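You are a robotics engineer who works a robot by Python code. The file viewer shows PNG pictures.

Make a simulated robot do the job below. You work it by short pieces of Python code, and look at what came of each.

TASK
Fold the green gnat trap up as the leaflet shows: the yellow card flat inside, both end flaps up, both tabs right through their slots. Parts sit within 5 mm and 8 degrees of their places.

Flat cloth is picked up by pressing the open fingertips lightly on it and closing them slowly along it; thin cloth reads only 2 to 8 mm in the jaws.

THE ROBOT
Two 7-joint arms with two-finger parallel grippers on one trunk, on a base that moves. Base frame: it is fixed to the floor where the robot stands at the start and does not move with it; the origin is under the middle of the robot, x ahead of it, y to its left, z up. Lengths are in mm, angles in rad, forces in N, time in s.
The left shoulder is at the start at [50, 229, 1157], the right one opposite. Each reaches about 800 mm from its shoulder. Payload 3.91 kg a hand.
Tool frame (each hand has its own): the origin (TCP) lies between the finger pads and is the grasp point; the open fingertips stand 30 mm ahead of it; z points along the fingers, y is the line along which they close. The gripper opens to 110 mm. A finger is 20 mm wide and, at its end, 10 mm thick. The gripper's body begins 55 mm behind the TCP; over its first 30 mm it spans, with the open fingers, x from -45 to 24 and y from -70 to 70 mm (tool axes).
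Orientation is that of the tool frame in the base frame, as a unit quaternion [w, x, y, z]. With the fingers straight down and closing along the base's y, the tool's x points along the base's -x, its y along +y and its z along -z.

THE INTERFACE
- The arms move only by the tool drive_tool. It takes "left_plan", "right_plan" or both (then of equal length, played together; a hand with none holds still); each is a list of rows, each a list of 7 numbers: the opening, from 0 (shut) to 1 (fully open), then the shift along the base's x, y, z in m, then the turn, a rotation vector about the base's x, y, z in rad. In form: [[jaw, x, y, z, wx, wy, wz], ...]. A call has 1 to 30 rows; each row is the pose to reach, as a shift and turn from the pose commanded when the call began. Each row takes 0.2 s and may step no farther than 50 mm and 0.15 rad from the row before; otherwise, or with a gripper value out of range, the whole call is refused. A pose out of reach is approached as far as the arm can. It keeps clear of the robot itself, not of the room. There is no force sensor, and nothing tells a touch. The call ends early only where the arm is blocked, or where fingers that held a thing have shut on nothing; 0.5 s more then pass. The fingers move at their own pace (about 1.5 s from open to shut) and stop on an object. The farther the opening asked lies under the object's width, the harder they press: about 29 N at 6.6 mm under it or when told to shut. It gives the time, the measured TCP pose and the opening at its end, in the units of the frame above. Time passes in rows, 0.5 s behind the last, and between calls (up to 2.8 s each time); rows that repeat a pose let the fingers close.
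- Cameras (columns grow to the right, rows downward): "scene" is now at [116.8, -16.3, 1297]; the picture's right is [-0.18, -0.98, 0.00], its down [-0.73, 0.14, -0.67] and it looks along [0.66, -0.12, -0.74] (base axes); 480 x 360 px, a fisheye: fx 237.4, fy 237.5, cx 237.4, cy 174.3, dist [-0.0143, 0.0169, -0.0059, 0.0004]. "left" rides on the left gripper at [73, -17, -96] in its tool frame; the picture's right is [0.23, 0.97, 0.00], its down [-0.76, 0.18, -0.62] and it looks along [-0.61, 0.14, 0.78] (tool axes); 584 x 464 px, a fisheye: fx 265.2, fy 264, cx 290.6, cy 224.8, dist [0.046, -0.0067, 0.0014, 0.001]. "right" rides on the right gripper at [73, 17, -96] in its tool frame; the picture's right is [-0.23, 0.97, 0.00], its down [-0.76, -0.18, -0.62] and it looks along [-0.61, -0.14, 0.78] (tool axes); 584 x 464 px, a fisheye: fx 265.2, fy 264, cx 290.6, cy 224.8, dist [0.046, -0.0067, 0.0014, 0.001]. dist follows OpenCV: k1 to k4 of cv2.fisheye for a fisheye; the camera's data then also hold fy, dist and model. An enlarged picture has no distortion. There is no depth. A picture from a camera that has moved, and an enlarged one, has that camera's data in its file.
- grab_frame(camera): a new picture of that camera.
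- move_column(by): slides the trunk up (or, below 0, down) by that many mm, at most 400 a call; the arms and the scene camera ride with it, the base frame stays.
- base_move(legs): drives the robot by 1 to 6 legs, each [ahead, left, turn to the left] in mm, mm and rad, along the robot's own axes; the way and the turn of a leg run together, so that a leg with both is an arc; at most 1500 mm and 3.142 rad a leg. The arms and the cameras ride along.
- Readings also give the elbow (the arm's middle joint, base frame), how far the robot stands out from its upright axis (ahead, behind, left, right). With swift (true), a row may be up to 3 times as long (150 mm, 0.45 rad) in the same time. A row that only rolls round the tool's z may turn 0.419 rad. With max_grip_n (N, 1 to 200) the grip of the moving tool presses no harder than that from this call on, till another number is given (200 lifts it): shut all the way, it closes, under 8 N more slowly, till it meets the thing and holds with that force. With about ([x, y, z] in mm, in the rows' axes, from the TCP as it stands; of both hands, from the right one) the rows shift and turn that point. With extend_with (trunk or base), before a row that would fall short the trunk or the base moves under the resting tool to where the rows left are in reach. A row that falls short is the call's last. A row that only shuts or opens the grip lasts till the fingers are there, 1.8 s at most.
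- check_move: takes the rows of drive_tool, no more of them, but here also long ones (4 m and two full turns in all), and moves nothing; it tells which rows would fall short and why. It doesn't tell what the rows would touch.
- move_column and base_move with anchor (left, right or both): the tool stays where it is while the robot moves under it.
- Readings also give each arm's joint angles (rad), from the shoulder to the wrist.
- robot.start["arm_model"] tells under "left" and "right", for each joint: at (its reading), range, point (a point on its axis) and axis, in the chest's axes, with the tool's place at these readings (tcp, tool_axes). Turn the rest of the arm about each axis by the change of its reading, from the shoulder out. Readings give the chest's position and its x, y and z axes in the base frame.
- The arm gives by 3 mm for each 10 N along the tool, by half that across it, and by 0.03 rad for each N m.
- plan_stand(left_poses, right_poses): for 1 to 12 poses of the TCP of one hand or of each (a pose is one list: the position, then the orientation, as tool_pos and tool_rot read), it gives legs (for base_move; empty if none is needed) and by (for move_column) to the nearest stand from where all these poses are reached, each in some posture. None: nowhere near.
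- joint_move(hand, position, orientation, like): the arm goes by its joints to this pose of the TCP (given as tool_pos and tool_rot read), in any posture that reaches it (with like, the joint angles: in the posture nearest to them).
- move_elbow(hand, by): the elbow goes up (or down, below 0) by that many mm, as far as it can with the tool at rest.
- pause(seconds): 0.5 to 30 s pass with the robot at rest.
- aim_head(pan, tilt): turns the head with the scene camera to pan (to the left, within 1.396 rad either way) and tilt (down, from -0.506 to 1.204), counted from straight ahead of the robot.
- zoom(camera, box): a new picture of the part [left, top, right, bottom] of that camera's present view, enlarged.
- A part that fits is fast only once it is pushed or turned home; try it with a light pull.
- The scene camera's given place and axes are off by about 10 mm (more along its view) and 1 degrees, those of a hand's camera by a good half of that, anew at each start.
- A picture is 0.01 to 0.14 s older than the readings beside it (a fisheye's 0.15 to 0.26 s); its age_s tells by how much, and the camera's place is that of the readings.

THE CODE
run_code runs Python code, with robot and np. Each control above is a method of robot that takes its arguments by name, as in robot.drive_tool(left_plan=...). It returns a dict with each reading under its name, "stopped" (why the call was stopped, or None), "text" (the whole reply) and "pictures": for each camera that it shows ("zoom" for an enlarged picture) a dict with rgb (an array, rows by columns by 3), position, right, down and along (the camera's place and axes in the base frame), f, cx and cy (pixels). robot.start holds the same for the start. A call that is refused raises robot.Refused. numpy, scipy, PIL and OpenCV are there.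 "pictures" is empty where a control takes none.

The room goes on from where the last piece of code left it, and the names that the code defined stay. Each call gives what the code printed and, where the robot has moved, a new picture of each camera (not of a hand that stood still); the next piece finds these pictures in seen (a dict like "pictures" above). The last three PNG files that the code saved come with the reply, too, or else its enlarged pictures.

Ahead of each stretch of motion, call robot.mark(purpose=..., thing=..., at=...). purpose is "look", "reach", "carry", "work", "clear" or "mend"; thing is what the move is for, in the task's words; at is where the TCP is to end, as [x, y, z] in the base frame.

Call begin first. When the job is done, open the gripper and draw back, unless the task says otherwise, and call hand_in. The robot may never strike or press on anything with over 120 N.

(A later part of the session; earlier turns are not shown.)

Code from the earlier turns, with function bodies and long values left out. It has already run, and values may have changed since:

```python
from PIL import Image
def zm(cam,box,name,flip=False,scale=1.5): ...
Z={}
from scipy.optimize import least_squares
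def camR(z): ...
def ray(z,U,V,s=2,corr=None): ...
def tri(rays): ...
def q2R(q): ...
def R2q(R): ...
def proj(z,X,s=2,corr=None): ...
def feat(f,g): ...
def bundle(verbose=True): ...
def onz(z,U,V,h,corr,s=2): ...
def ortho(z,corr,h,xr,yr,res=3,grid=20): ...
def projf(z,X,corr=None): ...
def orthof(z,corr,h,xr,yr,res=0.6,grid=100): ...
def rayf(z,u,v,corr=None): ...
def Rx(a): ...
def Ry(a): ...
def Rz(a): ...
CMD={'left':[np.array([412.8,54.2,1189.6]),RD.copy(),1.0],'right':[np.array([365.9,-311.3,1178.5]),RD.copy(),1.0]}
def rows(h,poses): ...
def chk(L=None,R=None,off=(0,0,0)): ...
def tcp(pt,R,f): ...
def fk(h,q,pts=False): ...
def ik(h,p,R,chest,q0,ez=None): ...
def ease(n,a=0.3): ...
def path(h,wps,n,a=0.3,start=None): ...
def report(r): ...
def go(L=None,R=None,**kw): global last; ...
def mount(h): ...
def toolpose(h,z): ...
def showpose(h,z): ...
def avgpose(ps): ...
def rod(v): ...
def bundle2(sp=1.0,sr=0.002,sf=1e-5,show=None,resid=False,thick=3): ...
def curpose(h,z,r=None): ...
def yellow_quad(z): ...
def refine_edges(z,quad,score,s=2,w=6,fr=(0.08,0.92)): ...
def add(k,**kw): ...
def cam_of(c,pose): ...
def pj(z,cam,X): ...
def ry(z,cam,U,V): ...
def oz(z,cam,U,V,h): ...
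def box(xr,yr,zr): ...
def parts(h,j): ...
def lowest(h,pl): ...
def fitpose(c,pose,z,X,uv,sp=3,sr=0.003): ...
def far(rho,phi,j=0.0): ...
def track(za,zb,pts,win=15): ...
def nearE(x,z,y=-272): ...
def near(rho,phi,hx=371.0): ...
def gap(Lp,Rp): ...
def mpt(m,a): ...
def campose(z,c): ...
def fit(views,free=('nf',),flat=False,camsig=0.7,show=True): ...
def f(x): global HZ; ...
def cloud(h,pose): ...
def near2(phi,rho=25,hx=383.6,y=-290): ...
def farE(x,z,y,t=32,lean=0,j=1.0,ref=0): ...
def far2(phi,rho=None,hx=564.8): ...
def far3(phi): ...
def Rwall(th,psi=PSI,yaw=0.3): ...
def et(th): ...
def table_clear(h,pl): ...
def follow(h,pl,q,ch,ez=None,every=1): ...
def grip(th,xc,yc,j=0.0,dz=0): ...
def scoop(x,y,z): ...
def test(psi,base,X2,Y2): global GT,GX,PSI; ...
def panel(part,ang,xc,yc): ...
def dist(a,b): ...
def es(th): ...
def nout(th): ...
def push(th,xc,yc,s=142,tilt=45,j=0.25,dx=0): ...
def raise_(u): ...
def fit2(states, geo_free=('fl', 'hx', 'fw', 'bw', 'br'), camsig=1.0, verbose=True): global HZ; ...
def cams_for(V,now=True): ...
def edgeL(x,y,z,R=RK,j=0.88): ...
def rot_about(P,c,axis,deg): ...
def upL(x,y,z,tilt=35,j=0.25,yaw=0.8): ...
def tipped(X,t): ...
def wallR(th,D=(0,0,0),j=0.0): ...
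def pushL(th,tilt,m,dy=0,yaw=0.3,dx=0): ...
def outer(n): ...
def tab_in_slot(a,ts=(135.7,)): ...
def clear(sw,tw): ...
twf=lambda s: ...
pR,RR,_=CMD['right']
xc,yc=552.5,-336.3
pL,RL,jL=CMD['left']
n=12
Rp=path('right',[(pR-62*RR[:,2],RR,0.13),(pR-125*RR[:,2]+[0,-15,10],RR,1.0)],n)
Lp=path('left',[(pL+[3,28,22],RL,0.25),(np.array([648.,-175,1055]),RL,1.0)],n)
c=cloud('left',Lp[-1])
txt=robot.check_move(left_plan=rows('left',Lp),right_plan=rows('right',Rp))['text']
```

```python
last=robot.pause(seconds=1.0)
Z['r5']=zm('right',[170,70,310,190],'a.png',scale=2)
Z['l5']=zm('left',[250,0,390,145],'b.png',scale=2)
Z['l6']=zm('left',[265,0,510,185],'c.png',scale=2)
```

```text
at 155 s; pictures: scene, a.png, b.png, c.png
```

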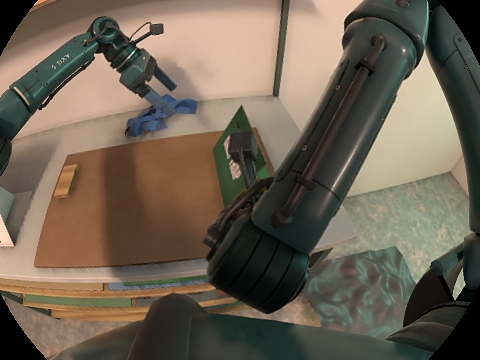

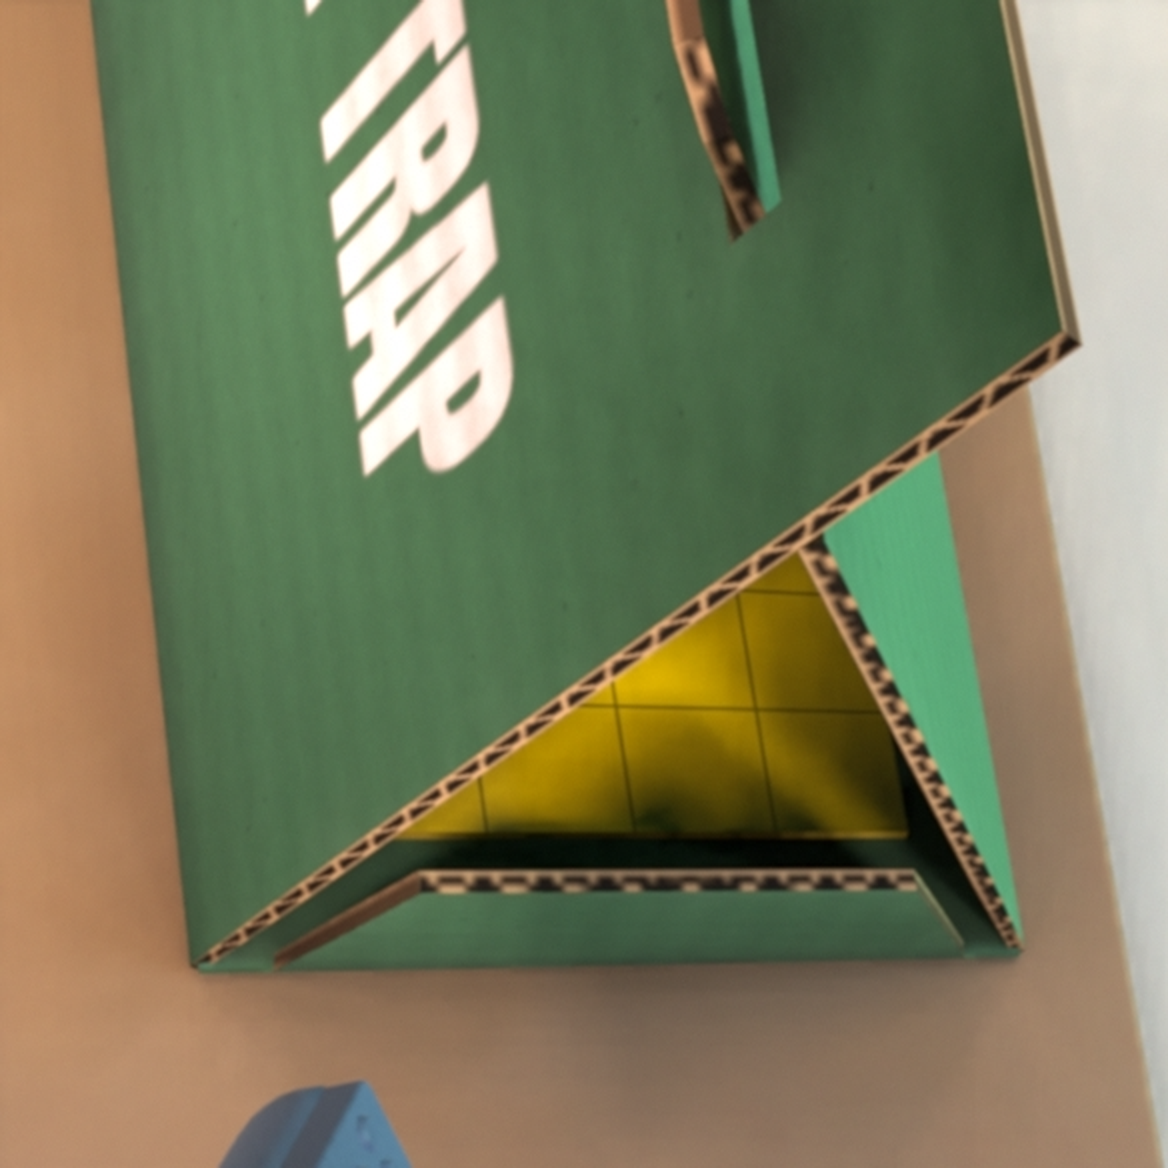

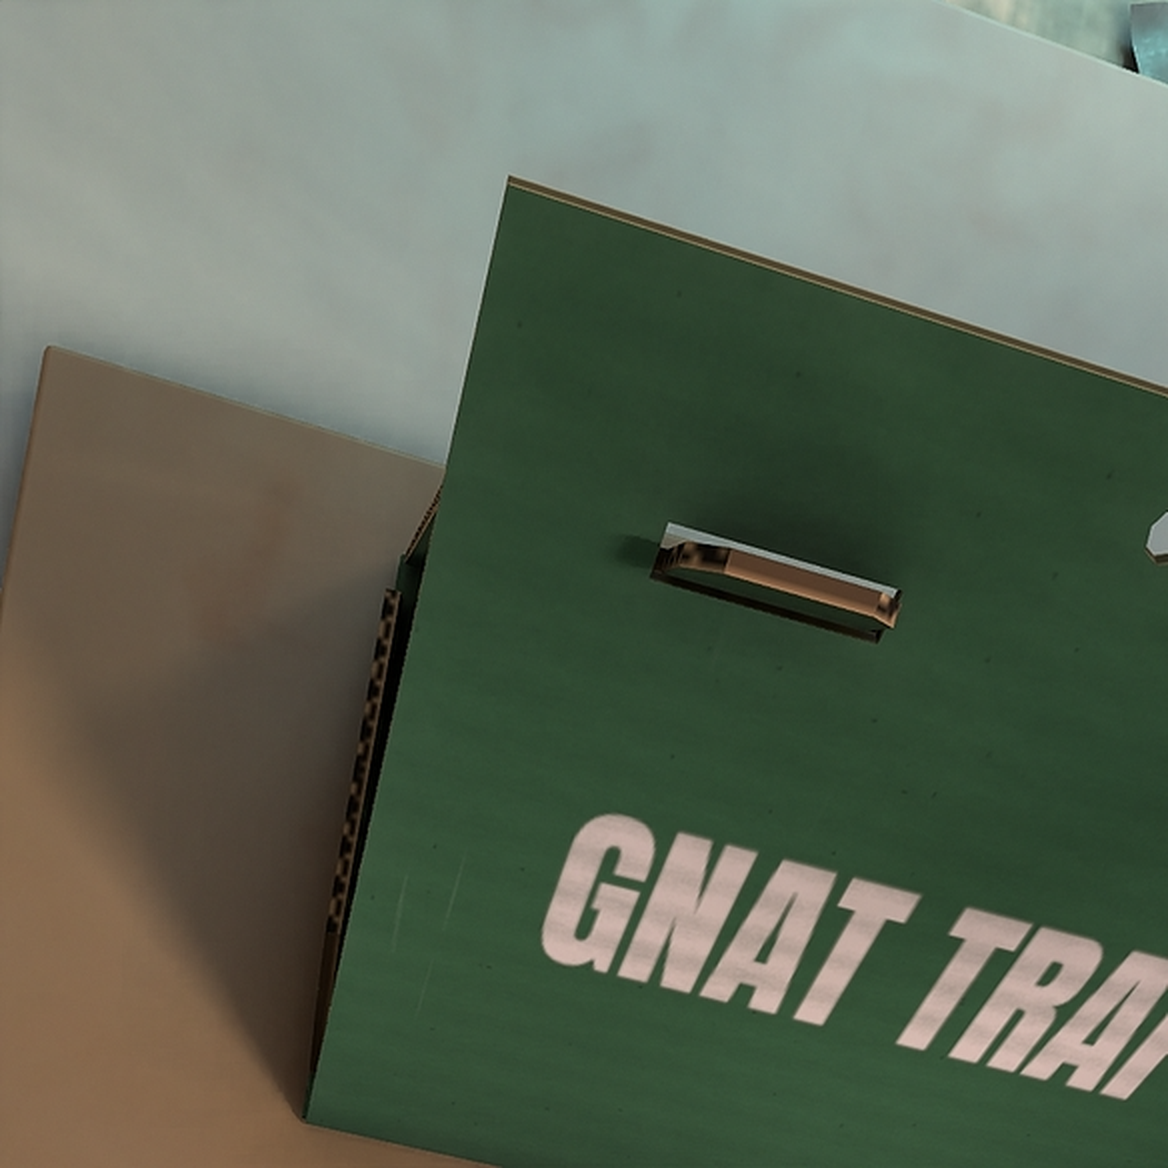

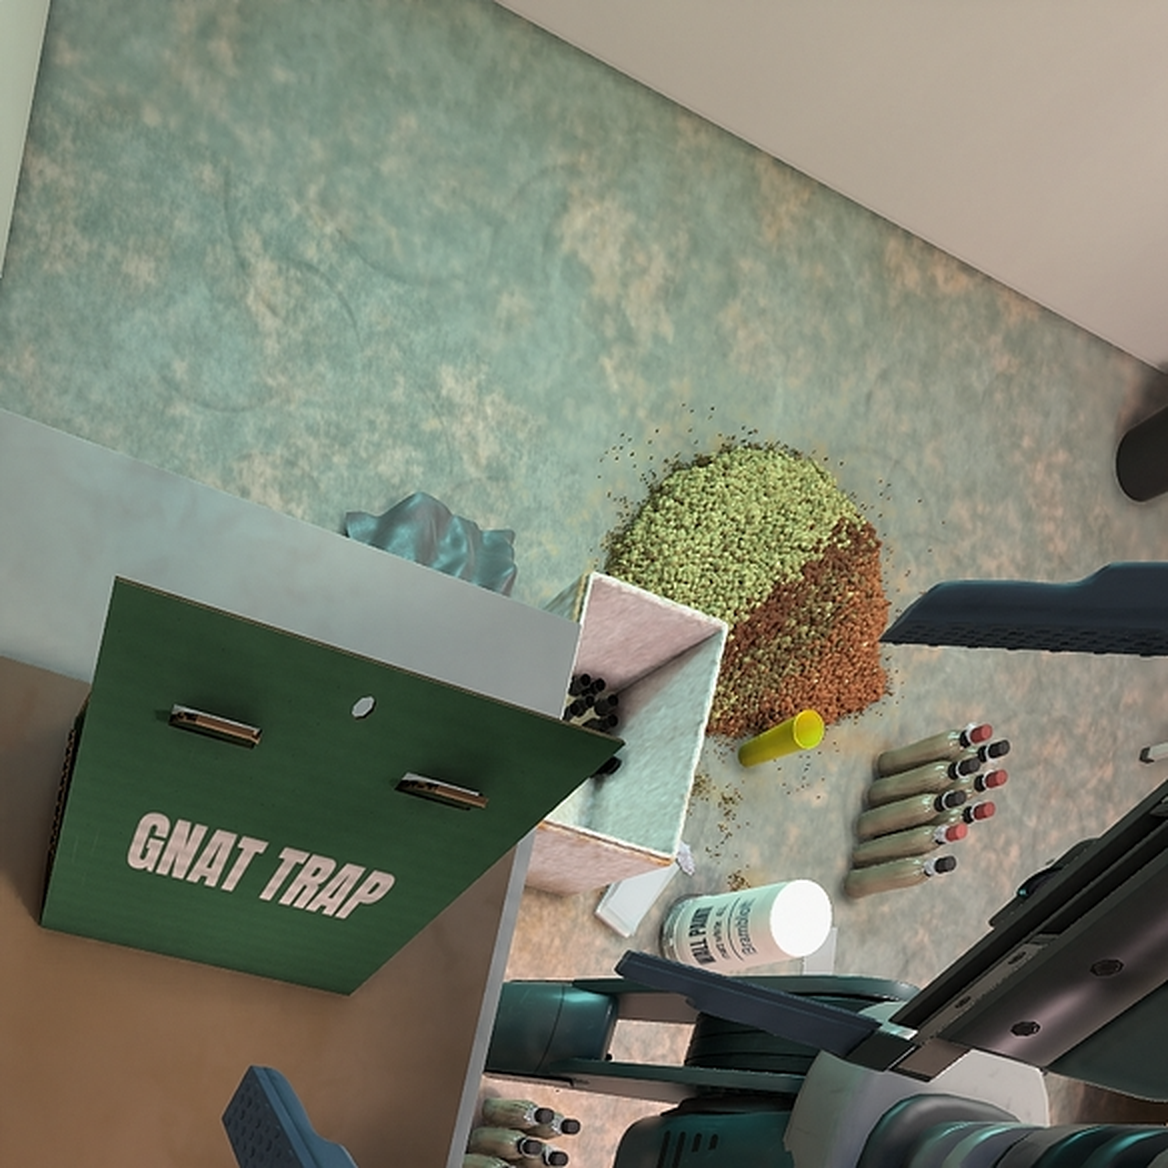

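```python
V={'r5':(2,{outer('swN'):(1063,331),'swN':(1082,344),'twN':(798,549),'twNo':(824,541),('sw',-99.3,0,-3):(191,965),('tw',-99.3,0,-3):(1023,947),
            'nfL':(419,872),'nfR':(914,870),'nfLo':(419,892),'nfRo':(917,889),outer('sN4'):(780,204),outer('sN3'):(733,243),'cNR':(907,832),'tNtN':(675,42),'tNtNo':(703,37)}),
   'l5':(2,{'swF':(509,176),outer('swF'):(507,184),('sw',99.3,0,-3):(305,1119),('tw',99.3,0,-3):(404,556),'ffRo':(386,589),'ffR':(399,592),'ffLo':(326,931),'ffL':(339,935),
            outer('sF1'):(667,523),outer('sF2'):(651,577),outer('sF3'):(878,643),outer('sF4'):(902,591)}),
   'l6':(2,{outer('swN'):(624,745),('sw',-99.3,0,-3):(349,995)})}
out,g=fit2([(V,cams_for(V),dict(x=552.8,y=-335.6,yaw=0.,sw=120.,tw=120.5,rx=0.,z=864.,nf=87.,ff=87.,cx=-2.,cy=0.,cr=0.3))],geo_free=())
a=out[0]; tab_in_slot(a,ts=(135.7,116.7))
# card: back-project its near edge and right edge onto the card plane, in the trap's frame
cam=campose(Z['r5'],'r')
def onplane(uv,z):
    f=lambda x: pj(Z['r5'],cam,np.array([x[0],x[1],z]))-((np.array(uv)+.5)-.5)
    return least_squares(f,[470,-340]).x
A,B=onplane((191,965),864.2),onplane((1023,947),864.2); u=(A-B)/np.linalg.norm(A-B); v=np.array([u[1],-u[0]]); O=(A+B)/2+99.3*v
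P={k:onplane(uv,866) for k,uv in dict(NR=(907,832),N2=(405,835),g1=(776,832),g2=(738,597)).items()}
P={k:np.array([(p-O)@v,(p-O)@u]) for k,p in P.items()}; print(np.linalg.norm(A-B),P)
print('card offset',P['NR']-[-80,-42.5],'turn',np.degrees(np.arctan2(-(P['N2']-P['NR'])[0],(P['N2']-P['NR'])[1])))
S=robot.start['pictures']
Image.fromarray(np.hstack([S['left']['rgb'],S['right']['rgb']])).save('a.png')
Image.fromarray(np.hstack([S['scene']['rgb'],robot.grab_frame(camera='scene')['pictures']['scene']['rgb']])).resize((1440,540),Image.LANCZOS).save('b.png')
Z['r6']=zm('right',[190,0,310,110],'c.png',scale=1.5)
```

```text
{} rms 1.28
x 552.3±0.9, y -335.1±1.1, yaw 0.8±0.2, sw 120.2±0.2, tw 120.7±0.1, rx -0.1±0.2, z 864.9±0.9, nf 88.3±0.5, ff 87.3±0.7, cx -1.9±0.4, cy 1.1±0.2, cr 1.3±0.2
   dcam {'l': [-0.1, 0.3, 0.3, -1.3, 1.0, -1.4], 'r': [0.1, -0.3, -0.3, 1.1, 1.5, 0.3]}
[(('r5', ('sw', -99.3, 0, -3)), [-3.0, -0.7]), (('r5', ('tw', -99.3, 0, -3)), [3.9, -0.1]), (('r5', 'tNtN'), [-0.7, 4.3]), (('r5', 'tNtNo'), [0.9, 1.9]), (('l5', ('sw', 99.3, 0, -3)), [0.6, 2.9]), (('l5', ('tw', 99.3, 0, -3)), [2.1, -4.9]), (('l5', ('sw', 32.3, 116.3, -3)), [-2.0, -0.3])]
t 135.7 face 0 s 125.3 depth past inner face 16.7
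t 135.7 face -3 s 127.9 depth past inner face 15.3
t 116.7 face 0 s 116.1 depth past inner face 0.1
t 116.7 face -3 s 118.7 depth past inner face -1.3
121.53654591825904 {'NR': array([-80.62, -43.89]), 'N2': array([-81.3 ,  31.19]), 'g1': array([-80.69, -22.83]), 'g2': array([-41.51, -22.78])}
card offset [-0.62 -1.39] turn 0.517956823624001
at 155 s; pictures: a.png, b.png, c.png
```

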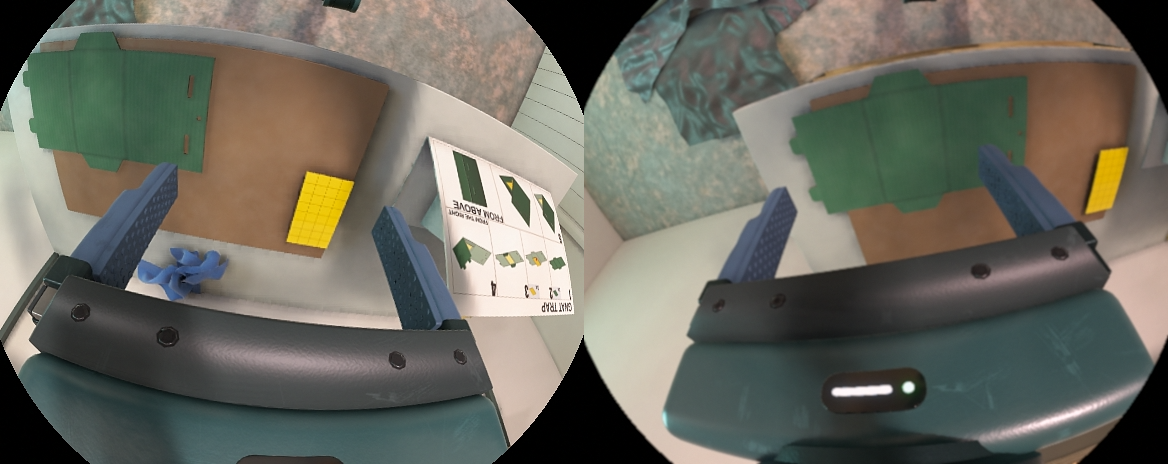

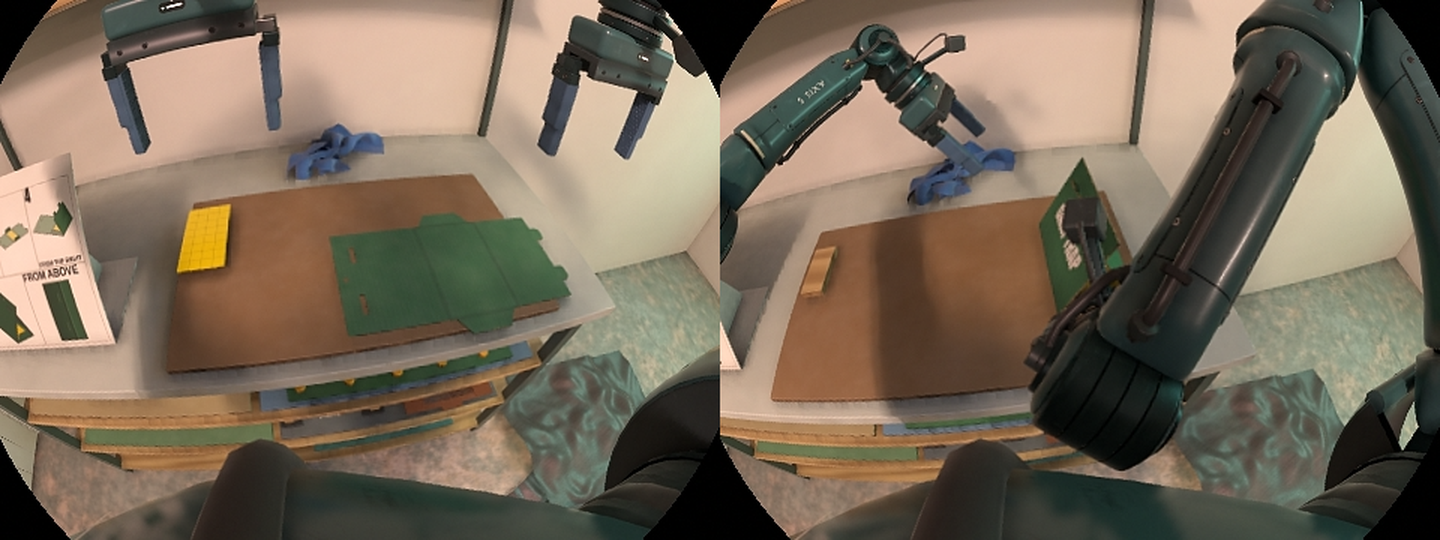

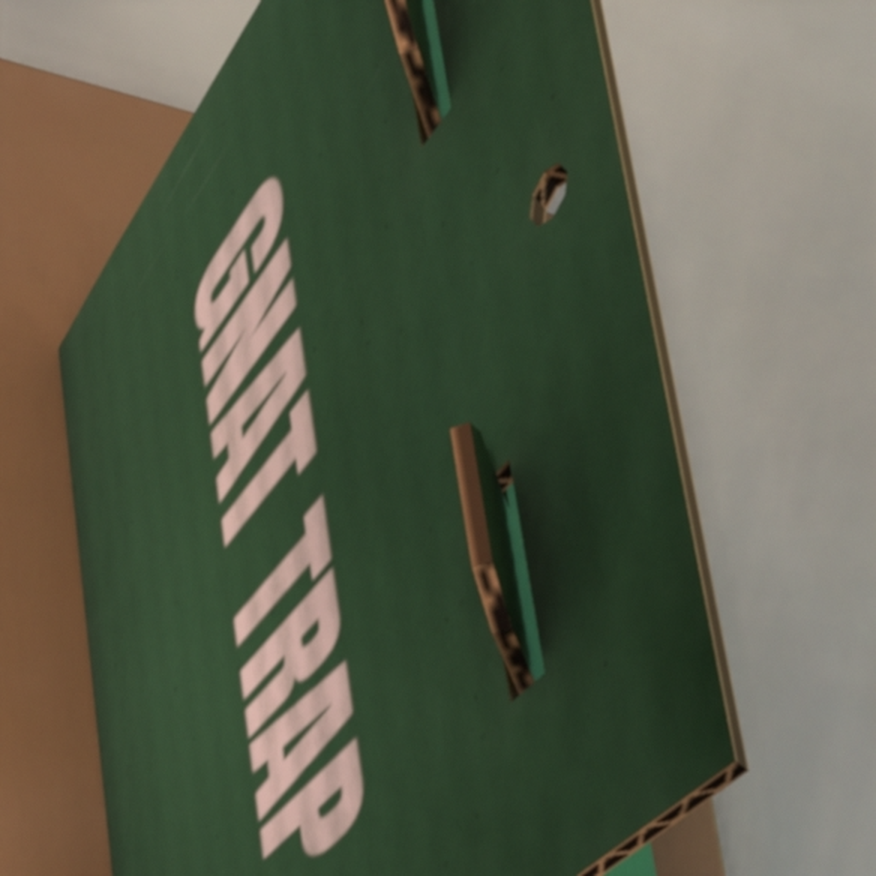

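Request:
hand_in()

```text
Handed in.
```

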